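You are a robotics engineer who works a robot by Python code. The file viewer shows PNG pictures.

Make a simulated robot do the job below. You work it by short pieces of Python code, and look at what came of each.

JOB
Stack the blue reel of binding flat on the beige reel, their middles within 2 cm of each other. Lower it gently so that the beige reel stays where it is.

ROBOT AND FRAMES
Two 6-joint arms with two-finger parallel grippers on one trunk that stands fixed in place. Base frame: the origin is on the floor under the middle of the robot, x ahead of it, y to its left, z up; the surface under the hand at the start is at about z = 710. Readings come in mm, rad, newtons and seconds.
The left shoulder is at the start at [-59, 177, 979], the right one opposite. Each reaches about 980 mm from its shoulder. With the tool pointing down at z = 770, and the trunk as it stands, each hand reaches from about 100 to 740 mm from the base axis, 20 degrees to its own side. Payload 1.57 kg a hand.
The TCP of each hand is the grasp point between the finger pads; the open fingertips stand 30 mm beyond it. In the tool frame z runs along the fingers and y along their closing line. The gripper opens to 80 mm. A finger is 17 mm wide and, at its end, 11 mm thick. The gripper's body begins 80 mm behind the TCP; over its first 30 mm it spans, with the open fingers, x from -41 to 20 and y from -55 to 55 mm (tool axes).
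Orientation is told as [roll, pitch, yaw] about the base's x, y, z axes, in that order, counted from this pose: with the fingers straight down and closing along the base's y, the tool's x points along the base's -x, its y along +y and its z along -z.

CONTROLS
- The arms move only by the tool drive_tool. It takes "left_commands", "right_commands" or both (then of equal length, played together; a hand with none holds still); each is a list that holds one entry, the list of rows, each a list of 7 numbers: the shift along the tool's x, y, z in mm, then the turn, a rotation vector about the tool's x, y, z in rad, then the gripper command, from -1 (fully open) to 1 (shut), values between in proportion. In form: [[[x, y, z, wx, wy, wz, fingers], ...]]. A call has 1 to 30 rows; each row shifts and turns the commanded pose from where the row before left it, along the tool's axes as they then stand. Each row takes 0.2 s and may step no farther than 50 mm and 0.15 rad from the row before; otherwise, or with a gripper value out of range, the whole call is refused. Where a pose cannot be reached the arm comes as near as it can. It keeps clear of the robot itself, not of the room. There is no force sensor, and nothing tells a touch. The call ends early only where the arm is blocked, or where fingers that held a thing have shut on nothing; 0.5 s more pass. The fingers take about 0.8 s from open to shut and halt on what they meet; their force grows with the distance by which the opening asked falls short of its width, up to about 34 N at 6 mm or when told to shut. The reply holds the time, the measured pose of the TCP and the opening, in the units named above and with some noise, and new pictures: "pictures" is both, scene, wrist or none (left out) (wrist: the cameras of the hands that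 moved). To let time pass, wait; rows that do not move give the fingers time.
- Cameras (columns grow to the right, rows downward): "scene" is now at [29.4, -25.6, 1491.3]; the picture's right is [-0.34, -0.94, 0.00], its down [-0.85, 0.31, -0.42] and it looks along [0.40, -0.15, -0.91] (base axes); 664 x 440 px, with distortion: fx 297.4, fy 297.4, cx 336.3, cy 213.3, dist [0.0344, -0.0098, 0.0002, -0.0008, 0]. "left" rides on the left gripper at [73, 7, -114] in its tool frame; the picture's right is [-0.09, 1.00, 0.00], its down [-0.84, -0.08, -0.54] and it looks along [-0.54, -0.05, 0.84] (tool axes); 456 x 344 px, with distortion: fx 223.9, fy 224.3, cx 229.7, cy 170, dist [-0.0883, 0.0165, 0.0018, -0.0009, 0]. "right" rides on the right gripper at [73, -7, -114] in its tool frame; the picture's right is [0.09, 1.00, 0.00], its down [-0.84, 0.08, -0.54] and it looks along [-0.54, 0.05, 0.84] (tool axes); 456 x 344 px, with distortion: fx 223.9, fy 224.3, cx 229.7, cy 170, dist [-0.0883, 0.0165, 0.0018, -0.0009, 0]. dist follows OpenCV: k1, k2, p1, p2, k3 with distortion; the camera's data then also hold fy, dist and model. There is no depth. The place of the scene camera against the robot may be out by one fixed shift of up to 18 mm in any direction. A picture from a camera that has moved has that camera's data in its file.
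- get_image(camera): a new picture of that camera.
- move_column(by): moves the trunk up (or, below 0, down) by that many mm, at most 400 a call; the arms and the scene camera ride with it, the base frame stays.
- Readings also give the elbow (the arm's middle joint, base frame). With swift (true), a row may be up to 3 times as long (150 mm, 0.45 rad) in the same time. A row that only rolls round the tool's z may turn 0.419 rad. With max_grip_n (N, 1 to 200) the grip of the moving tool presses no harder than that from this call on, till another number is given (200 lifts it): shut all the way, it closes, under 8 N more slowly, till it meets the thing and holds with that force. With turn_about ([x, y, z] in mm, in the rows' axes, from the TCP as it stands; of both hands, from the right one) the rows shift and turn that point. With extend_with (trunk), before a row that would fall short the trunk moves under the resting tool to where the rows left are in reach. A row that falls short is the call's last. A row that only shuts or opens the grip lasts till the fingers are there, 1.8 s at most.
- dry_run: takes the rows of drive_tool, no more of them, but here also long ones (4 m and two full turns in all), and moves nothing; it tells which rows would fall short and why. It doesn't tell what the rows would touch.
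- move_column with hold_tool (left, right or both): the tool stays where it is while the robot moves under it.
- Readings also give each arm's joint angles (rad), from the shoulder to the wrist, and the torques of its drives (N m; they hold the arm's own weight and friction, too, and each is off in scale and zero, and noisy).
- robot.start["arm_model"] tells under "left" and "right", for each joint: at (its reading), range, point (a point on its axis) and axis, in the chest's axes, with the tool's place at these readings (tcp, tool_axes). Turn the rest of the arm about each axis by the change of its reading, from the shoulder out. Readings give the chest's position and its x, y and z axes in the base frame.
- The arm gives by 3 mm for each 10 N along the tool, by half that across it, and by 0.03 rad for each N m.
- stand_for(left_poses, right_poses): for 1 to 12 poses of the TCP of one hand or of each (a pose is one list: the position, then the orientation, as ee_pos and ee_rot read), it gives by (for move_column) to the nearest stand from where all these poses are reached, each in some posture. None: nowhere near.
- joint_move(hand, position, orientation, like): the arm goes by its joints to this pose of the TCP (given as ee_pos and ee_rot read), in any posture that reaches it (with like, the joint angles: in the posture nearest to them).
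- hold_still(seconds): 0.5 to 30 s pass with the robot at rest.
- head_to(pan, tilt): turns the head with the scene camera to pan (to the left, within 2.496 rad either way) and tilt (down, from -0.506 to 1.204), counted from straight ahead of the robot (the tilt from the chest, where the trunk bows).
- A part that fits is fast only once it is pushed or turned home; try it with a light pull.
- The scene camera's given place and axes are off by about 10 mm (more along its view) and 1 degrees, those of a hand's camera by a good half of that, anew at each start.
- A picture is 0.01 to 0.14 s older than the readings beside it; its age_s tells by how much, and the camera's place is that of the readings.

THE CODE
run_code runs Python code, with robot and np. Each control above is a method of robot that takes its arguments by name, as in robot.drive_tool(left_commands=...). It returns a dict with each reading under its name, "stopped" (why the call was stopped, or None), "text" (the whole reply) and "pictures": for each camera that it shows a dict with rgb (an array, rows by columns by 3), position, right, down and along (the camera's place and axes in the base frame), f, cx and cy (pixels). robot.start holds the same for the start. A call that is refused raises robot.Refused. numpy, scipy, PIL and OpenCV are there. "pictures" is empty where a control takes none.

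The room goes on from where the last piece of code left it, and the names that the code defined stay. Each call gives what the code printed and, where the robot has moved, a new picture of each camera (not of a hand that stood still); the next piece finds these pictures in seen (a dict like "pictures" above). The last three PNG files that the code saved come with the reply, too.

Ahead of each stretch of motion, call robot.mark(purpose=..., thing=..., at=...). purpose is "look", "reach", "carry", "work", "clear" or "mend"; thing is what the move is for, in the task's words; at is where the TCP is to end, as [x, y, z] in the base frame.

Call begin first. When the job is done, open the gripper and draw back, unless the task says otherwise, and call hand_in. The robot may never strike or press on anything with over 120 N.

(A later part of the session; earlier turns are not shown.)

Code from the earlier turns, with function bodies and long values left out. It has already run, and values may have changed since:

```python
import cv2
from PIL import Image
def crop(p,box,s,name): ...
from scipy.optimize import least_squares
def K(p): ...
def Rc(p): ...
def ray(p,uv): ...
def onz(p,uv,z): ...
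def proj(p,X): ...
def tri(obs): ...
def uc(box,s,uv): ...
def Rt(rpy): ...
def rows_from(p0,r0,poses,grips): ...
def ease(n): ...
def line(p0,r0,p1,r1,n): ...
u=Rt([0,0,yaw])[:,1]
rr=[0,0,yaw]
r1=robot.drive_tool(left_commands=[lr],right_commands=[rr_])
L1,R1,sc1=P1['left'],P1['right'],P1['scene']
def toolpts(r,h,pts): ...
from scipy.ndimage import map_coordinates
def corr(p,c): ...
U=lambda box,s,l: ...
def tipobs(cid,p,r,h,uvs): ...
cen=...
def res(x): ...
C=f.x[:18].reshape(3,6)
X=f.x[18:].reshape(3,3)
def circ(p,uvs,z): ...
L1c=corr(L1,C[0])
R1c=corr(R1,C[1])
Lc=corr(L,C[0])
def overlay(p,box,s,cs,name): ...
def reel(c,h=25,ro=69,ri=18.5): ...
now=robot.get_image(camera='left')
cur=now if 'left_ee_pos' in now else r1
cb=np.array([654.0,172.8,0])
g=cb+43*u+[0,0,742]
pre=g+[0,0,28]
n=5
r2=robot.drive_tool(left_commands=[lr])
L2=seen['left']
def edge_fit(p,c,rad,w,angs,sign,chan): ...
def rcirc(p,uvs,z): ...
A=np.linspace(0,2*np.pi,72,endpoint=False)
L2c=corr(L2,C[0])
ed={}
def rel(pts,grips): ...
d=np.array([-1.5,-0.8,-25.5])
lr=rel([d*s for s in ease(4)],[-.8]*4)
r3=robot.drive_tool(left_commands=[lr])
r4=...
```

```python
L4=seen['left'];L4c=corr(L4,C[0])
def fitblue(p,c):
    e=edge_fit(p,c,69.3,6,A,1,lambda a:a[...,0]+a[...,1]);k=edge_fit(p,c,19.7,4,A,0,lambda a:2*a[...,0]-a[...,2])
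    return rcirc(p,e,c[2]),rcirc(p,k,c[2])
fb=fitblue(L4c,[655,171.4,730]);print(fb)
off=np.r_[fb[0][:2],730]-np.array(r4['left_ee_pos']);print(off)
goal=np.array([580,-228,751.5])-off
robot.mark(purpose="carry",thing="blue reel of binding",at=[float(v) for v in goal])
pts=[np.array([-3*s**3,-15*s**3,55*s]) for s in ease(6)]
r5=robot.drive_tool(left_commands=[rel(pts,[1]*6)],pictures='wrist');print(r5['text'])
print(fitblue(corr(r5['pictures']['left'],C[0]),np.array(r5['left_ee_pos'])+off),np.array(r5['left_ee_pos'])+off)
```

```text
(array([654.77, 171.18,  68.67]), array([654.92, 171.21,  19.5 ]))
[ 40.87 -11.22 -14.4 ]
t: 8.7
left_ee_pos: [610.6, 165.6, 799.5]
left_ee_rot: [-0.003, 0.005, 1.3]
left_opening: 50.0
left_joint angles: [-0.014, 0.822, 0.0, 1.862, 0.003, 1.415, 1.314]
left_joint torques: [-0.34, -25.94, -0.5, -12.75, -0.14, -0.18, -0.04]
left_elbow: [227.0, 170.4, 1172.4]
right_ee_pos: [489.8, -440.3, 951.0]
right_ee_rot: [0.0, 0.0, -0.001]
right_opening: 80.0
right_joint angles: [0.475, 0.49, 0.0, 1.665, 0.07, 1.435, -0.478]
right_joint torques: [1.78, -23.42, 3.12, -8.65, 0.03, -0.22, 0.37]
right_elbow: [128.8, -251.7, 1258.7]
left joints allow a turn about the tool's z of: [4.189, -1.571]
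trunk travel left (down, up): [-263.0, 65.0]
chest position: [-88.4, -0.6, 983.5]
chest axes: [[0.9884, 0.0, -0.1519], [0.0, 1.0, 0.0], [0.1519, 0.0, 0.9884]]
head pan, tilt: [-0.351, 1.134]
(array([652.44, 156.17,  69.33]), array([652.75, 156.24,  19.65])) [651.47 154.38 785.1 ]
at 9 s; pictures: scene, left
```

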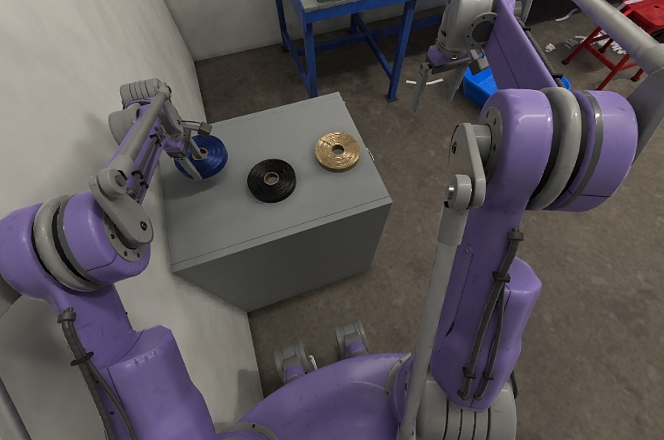

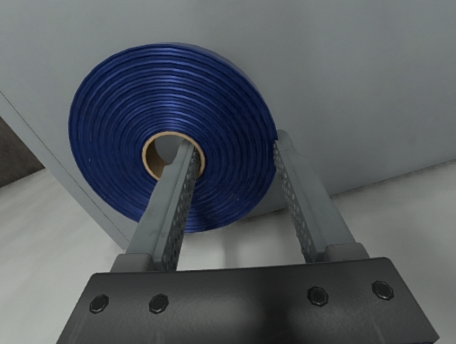

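```python
for cid,p,i,uv in cen:
    if i==1: print(onz(corr(p,C[cid]),uv,729.5))
cbe=np.array([579.5,-229,730])
goal=cbe+[0,0,21.5]-off-[.5,1,0]
d=goal+[0,0,22]-np.array(r5['left_ee_pos'])
n=16
pts=[np.array([d[0]*s,d[1]*s,d[2]*s**3+10*np.sin(np.pi*s)]) for s in ease(n)]
lr=rel(pts,[1]*n)
t=robot.dry_run(left_commands=[lr])['text'];print(t,goal)
if 'every row' in t:
    robot.mark(purpose="carry",thing="blue reel of binding",at=[float(v) for v in goal])
    r6=robot.drive_tool(left_commands=[lr]);print(r6['text'])
    R6=robot.get_image(camera='right')['pictures']['right']
    overlay(corr(R6,C[1]),(280,90,440,230),6,reel(cbe,21)+reel(np.array(r6['left_ee_pos'])+off,21),'a.png')
    crop(R6,(280,90,440,230),6,'b.png')
```

```text
[ 578.214 -230.053  729.5  ]
[ 579.813 -225.486  729.5  ]
[ 579.701 -228.922  729.5  ]
[ 579.48  -232.456  729.5  ]
every row is in reach [ 538.13 -218.78  765.9 ]
t: 12.3
left_ee_pos: [538.3, -217.9, 791.5]
left_ee_rot: [-0.003, 0.005, 1.3]
left_opening: 50.1
left_joint angles: [-0.592, 1.023, 0.0, 1.749, -0.082, 1.44, 1.897]
left_joint torques: [-2.32, -28.34, -0.46, -12.56, -0.21, -0.3, -0.07]
left_elbow: [208.9, 14.3, 1119.1]
right_ee_pos: [489.8, -440.3, 951.0]
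right_ee_rot: [0.0, 0.0, -0.001]
right_opening: 80.0
right_joint angles: [0.475, 0.49, 0.0, 1.665, 0.07, 1.435, -0.478]
right_joint torques: [1.81, -23.24, 2.98, -9.02, 0.02, -0.16, 0.43]
right_elbow: [128.8, -251.7, 1258.7]
left joints allow a turn about the tool's z of: [4.887, -1.047]
trunk travel left (down, up): [-263.0, 65.0]
chest position: [-88.4, -0.6, 983.5]
chest axes: [[0.9884, 0.0, -0.1519], [0.0, 1.0, 0.0], [0.1519, 0.0, 0.9884]]
head pan, tilt: [-0.351, 1.134]
at 12 s; pictures: scene, left, a.png, b.png
```

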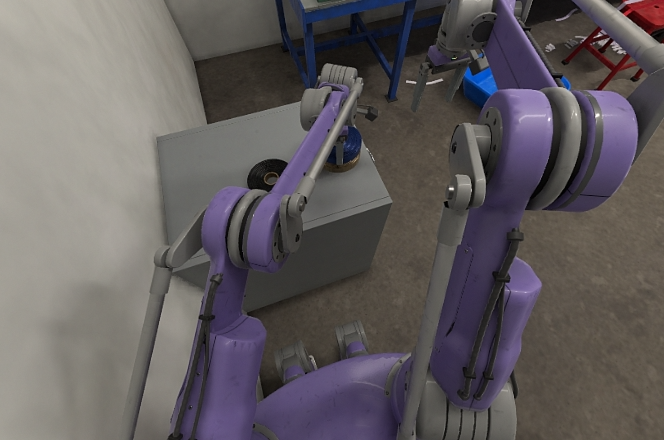

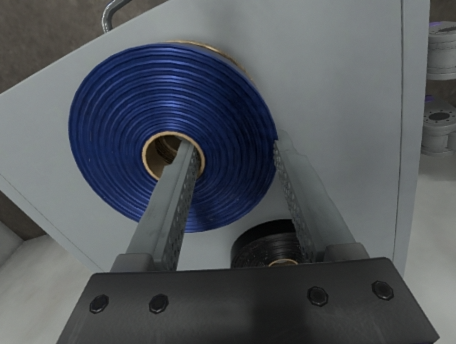

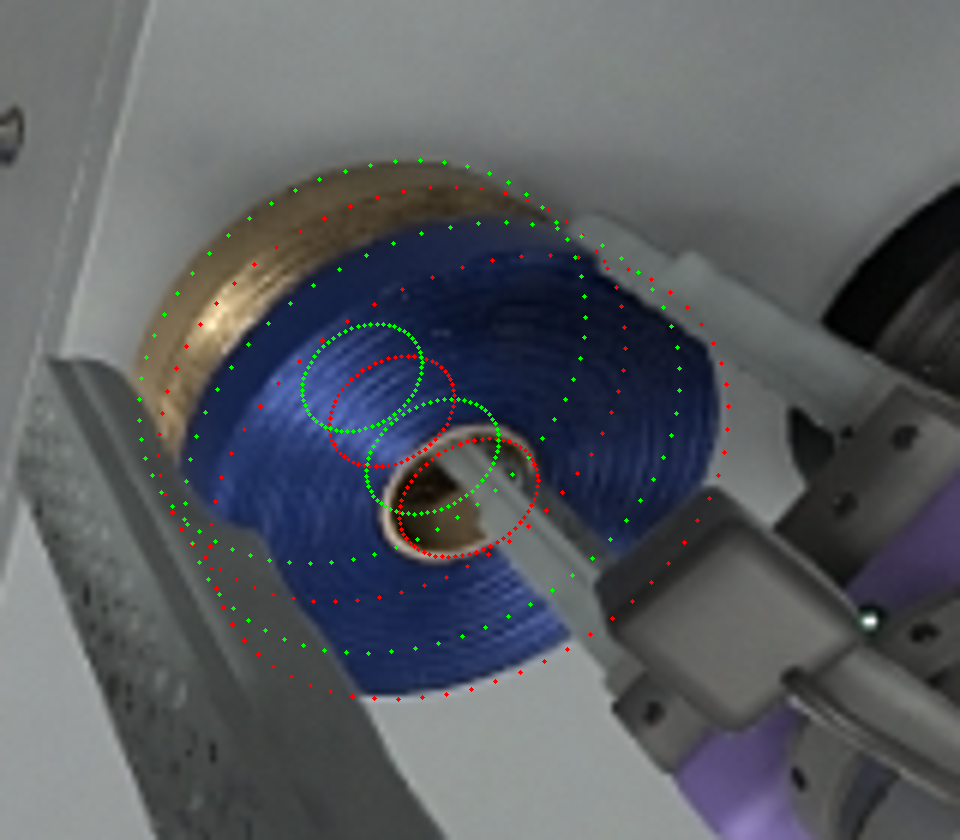

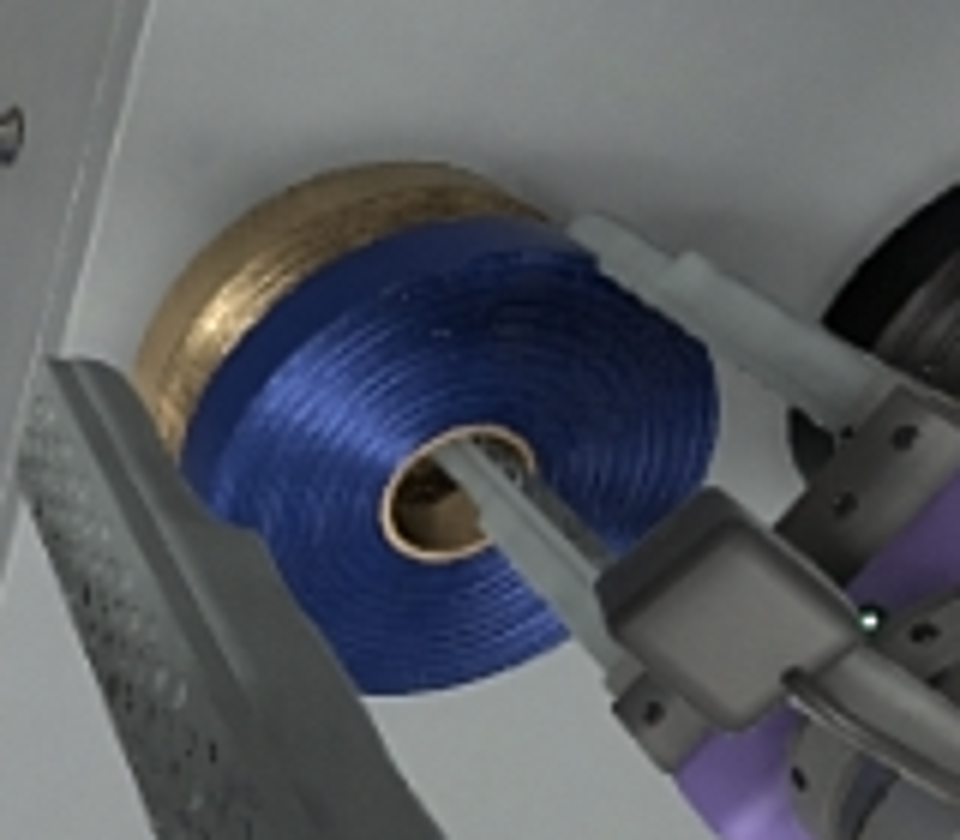

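```python
L6c=corr(seen['left'],C[0])
overlay(L6c,(60,20,300,240),4,reel(cbe,21)[:2]+[(np.array(r6['left_ee_pos'])+off,69.3,(255,255,0))],'a.png')
crop(L6c,(60,20,300,240),4,'b.png')
# thickness from side-on views: top edge and bottom edge on the side facing the camera
def thick(p,top,bot):
    T=onz(p,top,730);o,dv=ray(p,bot);s=np.linalg.norm((T-o)[:2])/np.linalg.norm(dv[:2]);return 730-(o+s*dv)[2]
print(thick(R1c,uc((290,100),6,(207,183)),uc((290,100),6,(181,159))))
print(thick(Lc,uc((0,70),5,(345,322)),uc((0,70),5,(370,302))))
overlay(Lc,(0,100,110,190),9,reel([579.8,-225.5,729.5],21),'c.png')
```

```text
18.82308646243655
17.842145704800828
at 12 s; pictures: a.png, b.png, c.png
```

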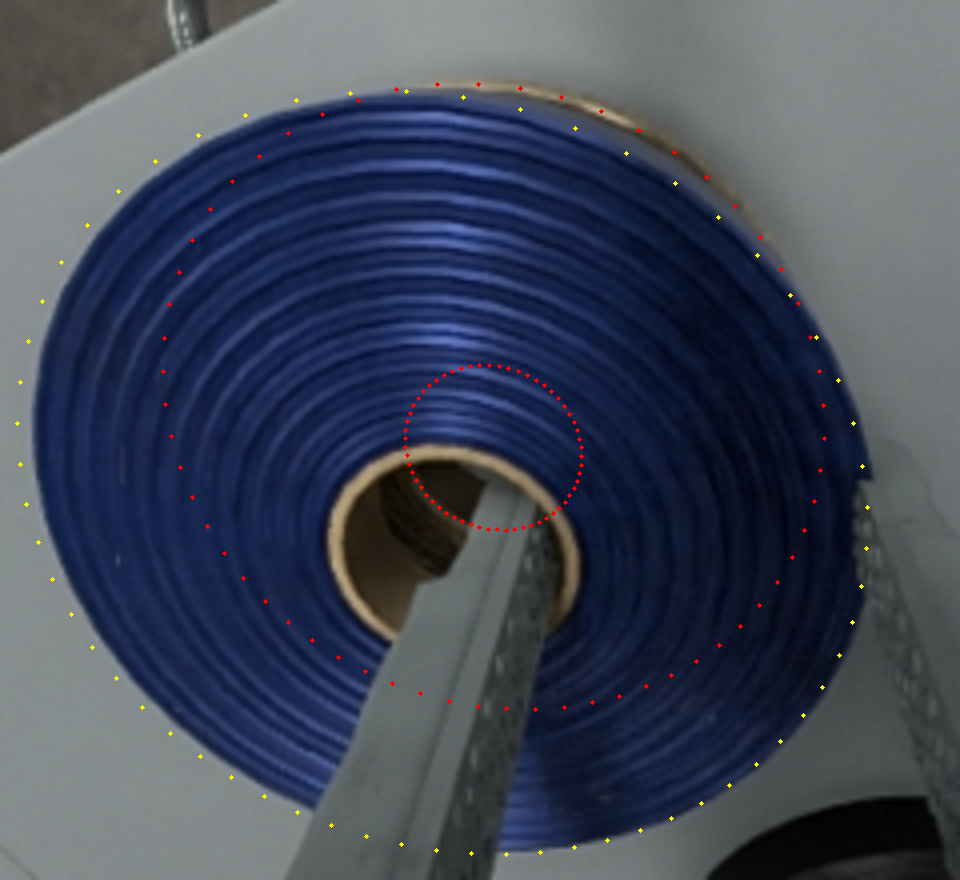

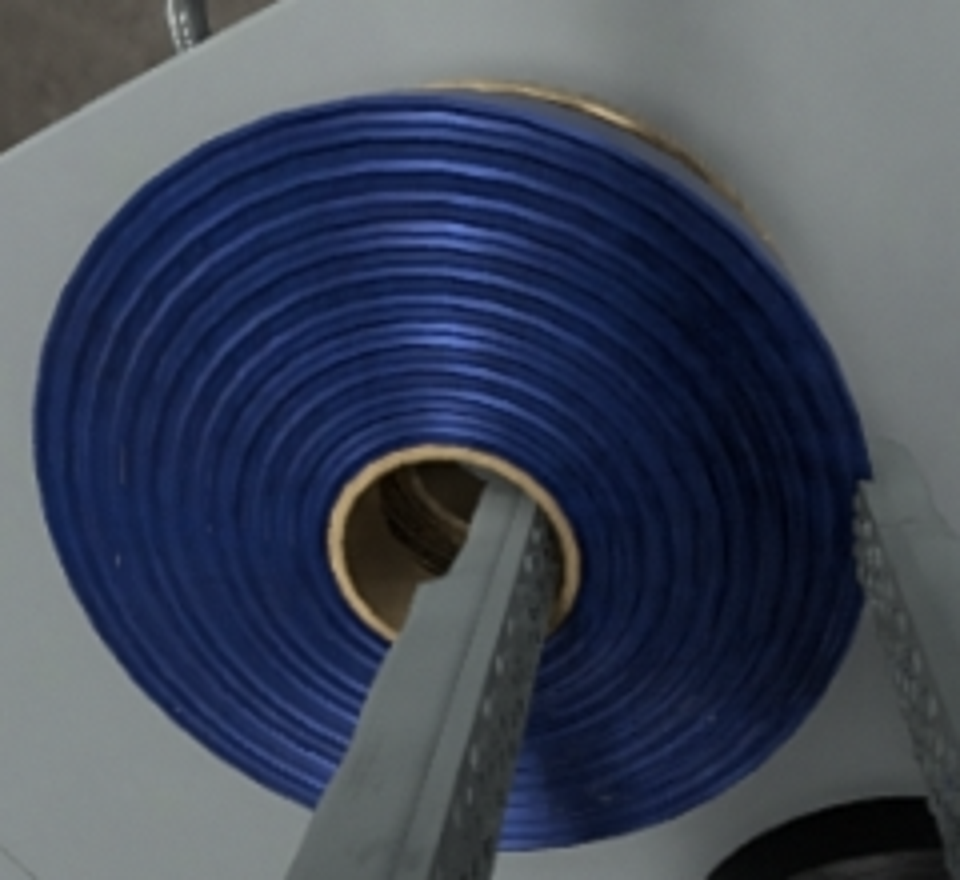

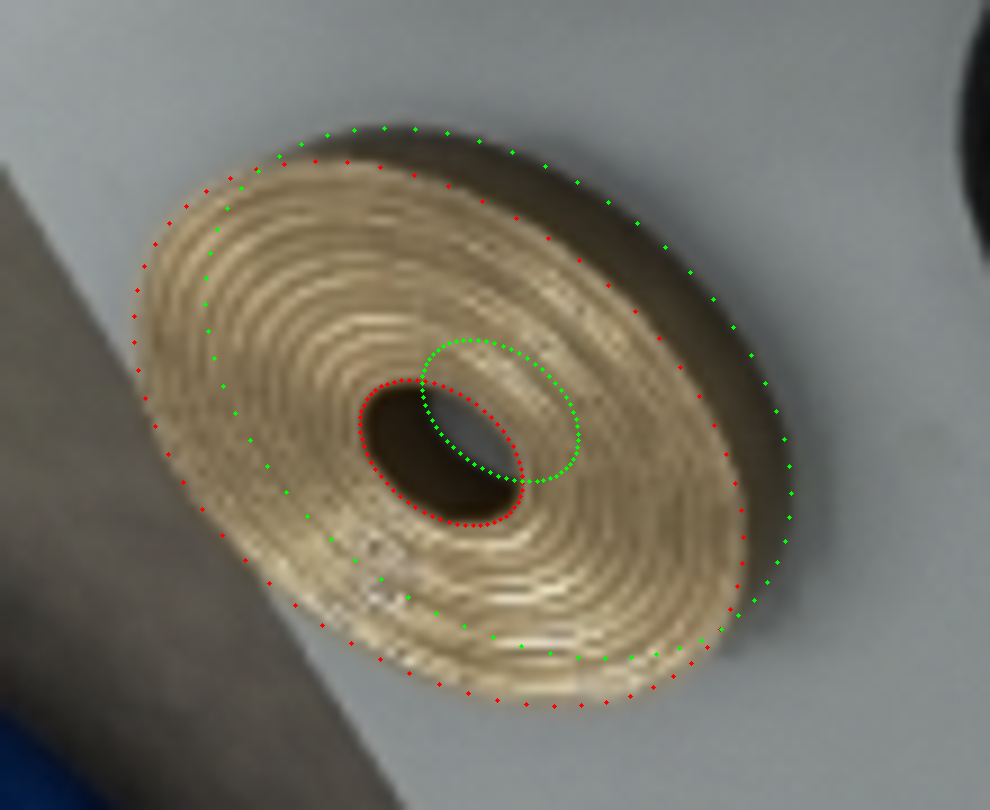

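```python
zs=[-3,-8,-13,-17.5,-21,-23.5,-25.2,-26.3]
lr=rel([[0.5*z/-26.3,0.5*z/-26.3,z] for z in zs],[1]*len(zs))
robot.mark(purpose="carry",thing="blue reel of binding",at=[538.8,-217.5,764.5])
r7=robot.drive_tool(left_commands=[lr]);print(r7['text'])
R7=robot.get_image(camera='right')['pictures']['right']
crop(R7,(280,90,440,230),6,'b.png')
```

```text
t: 14.2
left_ee_pos: [538.4, -215.9, 765.9]
left_ee_rot: [-0.005, 0.006, 1.3]
left_opening: 50.1
left_joint angles: [-0.586, 1.056, 0.0, 1.796, -0.08, 1.438, 1.892]
left_joint torques: [-1.92, -24.78, -0.48, -10.9, -0.12, -0.12, -0.21]
left_elbow: [212.5, 11.3, 1106.9]
right_ee_pos: [489.9, -438.5, 950.7]
right_ee_rot: [0.0, 0.0, -0.001]
right_opening: 80.0
right_joint angles: [0.475, 0.489, 0.0, 1.665, 0.07, 1.435, -0.478]
right_joint torques: [1.77, -23.52, 3.49, -8.67, -0.04, -0.19, 0.4]
right_elbow: [128.8, -251.7, 1258.7]
left joints allow a turn about the tool's z of: [4.887, -1.047]
trunk travel left (down, up): [-263.0, 65.0]
chest position: [-89.1, -0.4, 983.5]
chest axes: [[0.9885, 0.0, -0.1511], [0.0, 1.0, -0.0002], [0.1511, 0.0002, 0.9885]]
head pan, tilt: [-0.351, 1.134]
at 14 s; pictures: scene, left, b.png
```

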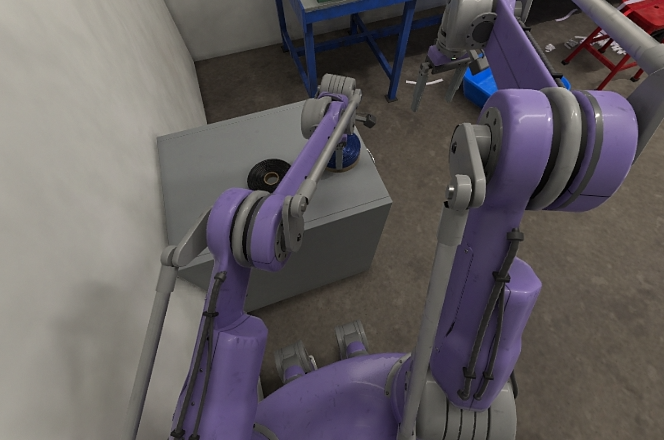

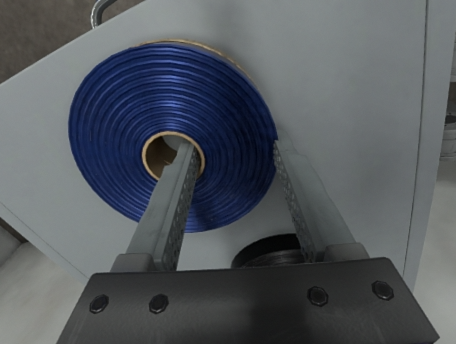

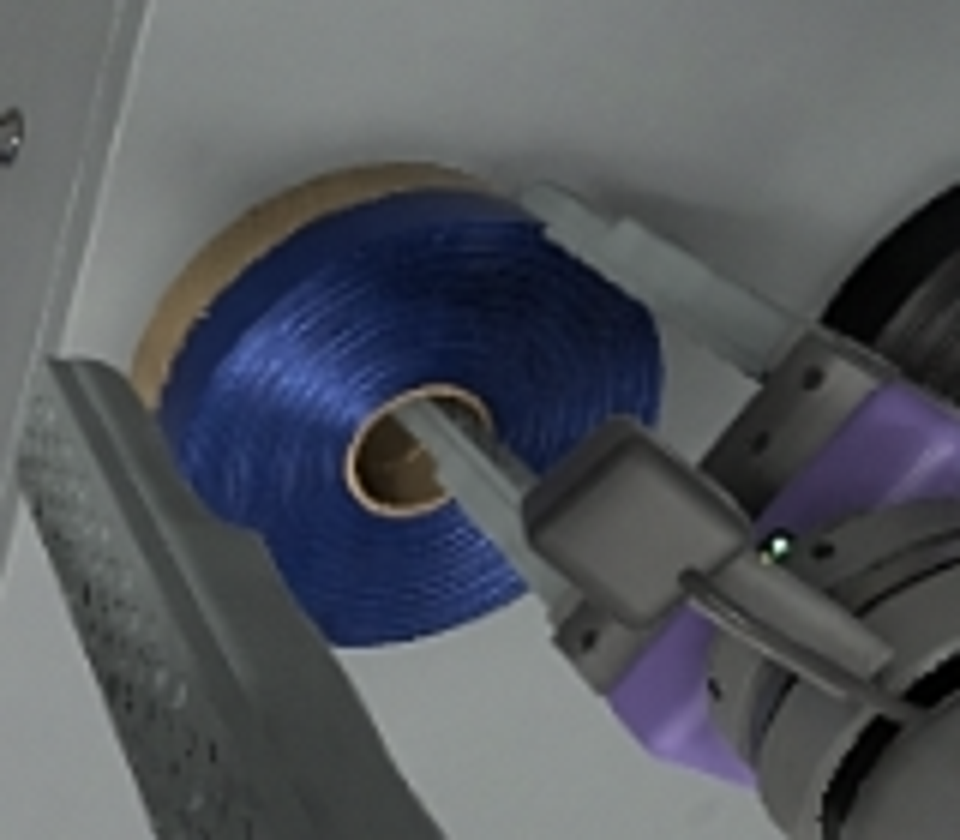

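```python
robot.mark(purpose="clear",thing="blue reel of binding",at=[525,-195,885])
r8=robot.drive_tool(left_commands=[[[0,0,0,0,0,0,-.75]]]);print(r8['left_opening'],r8['left_ee_pos'],r8['stopped'])
if r8['left_opening']>65:
    pts=[]
    for s in ease(9):
        k=max(0,(s-.35)/.65)**2
        pts.append([-13*k,21*k,120*s])
    r9=robot.drive_tool(left_commands=[rel(pts,[-.75]*9)],pictures='both');print(r9['text'])
    R9=robot.get_image(camera='right')['pictures']['right'];R9c=corr(R9,C[1])
    L9c=corr(r9['pictures']['left'],C[0])
    print('blue L',fitblue(L9c,[579,-227,750.5]),'blue R',fitblue(R9c,[579,-230,750.5]))
    a=Image.fromarray(np.hstack([R1['rgb'][100:215,290:456],R9['rgb'][100:215,290:456]]));a.resize((a.width*4,a.height*4),Image.BICUBIC).save('a.png')
    overlay(L9c,(100,10,300,180),5,reel(cbe,21)[:2]+reel(cbe+[0,0,21],21)[:2],'b.png')
```

```text
70.1 [540.7, -217.9, 763.3] None
t: 17.0
left_ee_pos: [525.2, -195.9, 885.8]
left_ee_rot: [-0.005, 0.006, 1.3]
left_opening: 70.1
left_joint angles: [-0.585, 0.831, 0.0, 1.63, -0.08, 1.436, 1.89]
left_joint torques: [-2.12, -25.87, -0.5, -12.98, -0.26, -0.08, -0.04]
left_elbow: [186.0, 35.4, 1177.9]
right_ee_pos: [490.1, -440.5, 951.1]
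right_ee_rot: [0.0, 0.0, -0.001]
right_opening: 80.0
right_joint angles: [0.475, 0.489, 0.0, 1.665, 0.07, 1.435, -0.478]
right_joint torques: [1.57, -23.23, 3.12, -8.94, -0.03, -0.21, 0.43]
right_elbow: [128.8, -251.7, 1258.7]
left joints allow a turn about the tool's z of: [4.887, -1.047]
trunk travel left (down, up): [-263.0, 65.0]
chest position: [-88.5, -0.6, 983.4]
chest axes: [[0.9884, 0.0, -0.1519], [0.0, 1.0, 0.0], [0.1519, 0.0, 0.9884]]
head pan, tilt: [-0.351, 1.134]
blue L (array([ 579.4 , -226.47,   69.32]), array([ 579.4 , -226.63,   19.52])) blue R (array([ 580.7, -226.9,   69.9]), array([ 580.42, -226.82,   19.28]))
at 17 s; pictures: scene, left, a.png, b.png
```

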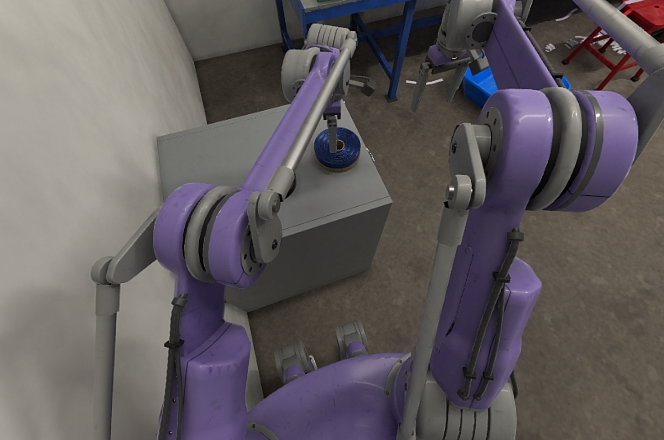

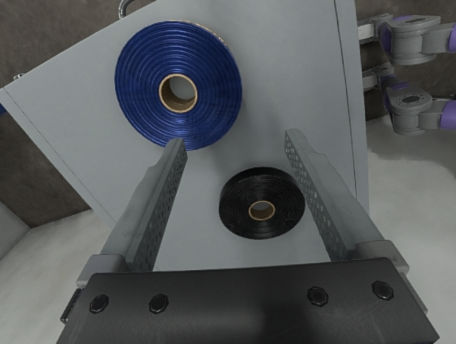

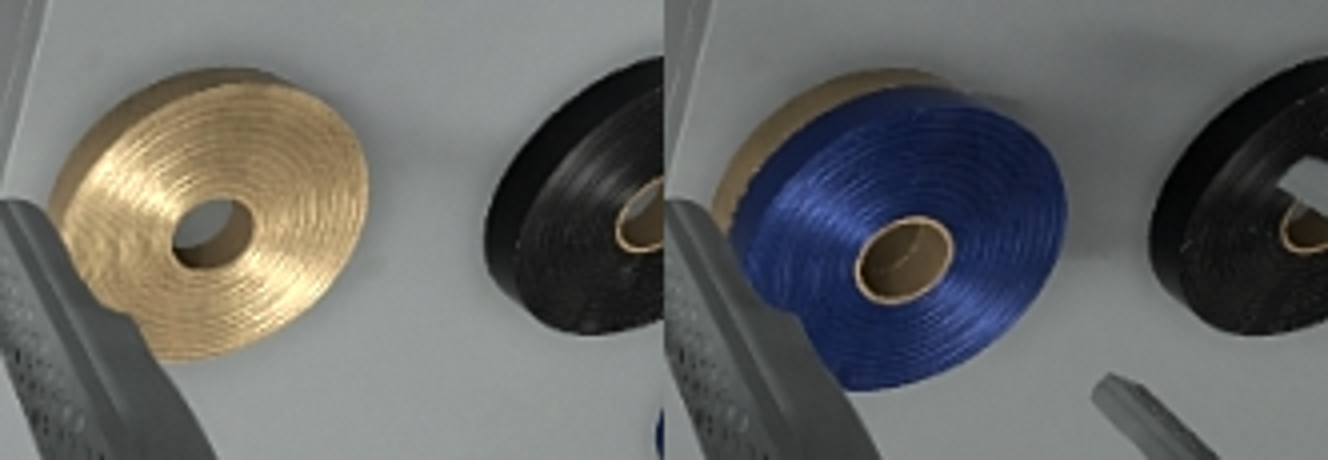

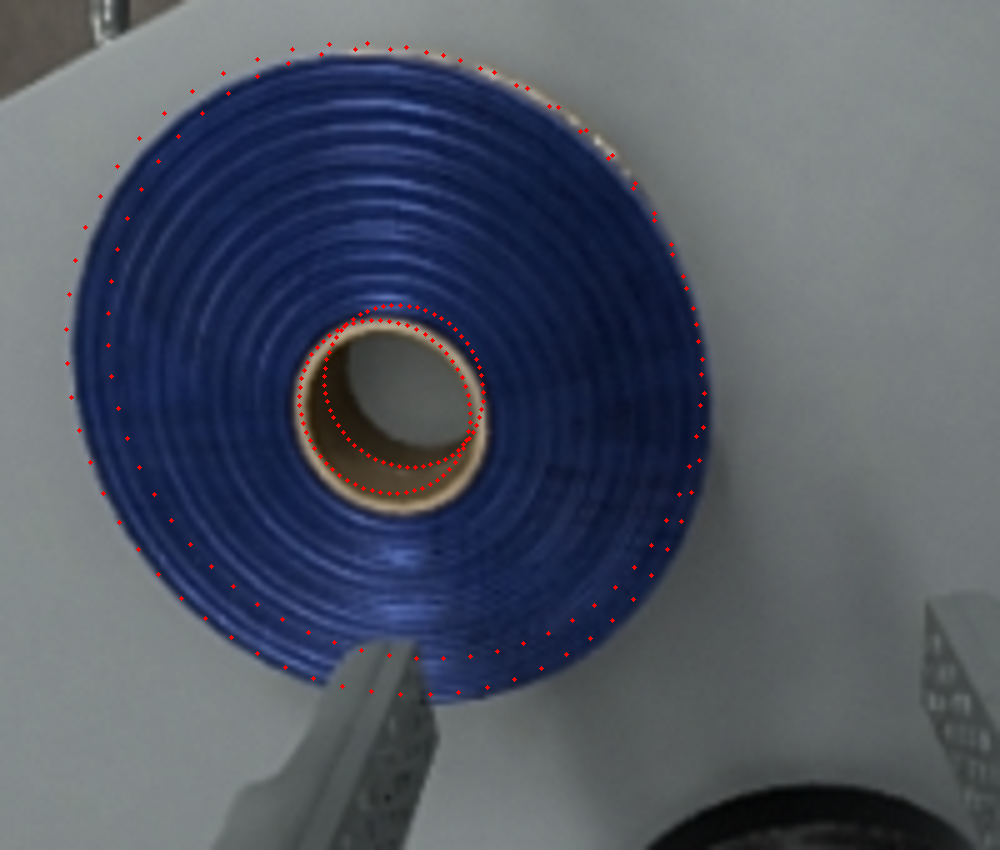

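Request:
hand_in()

```text
Handed in.
```

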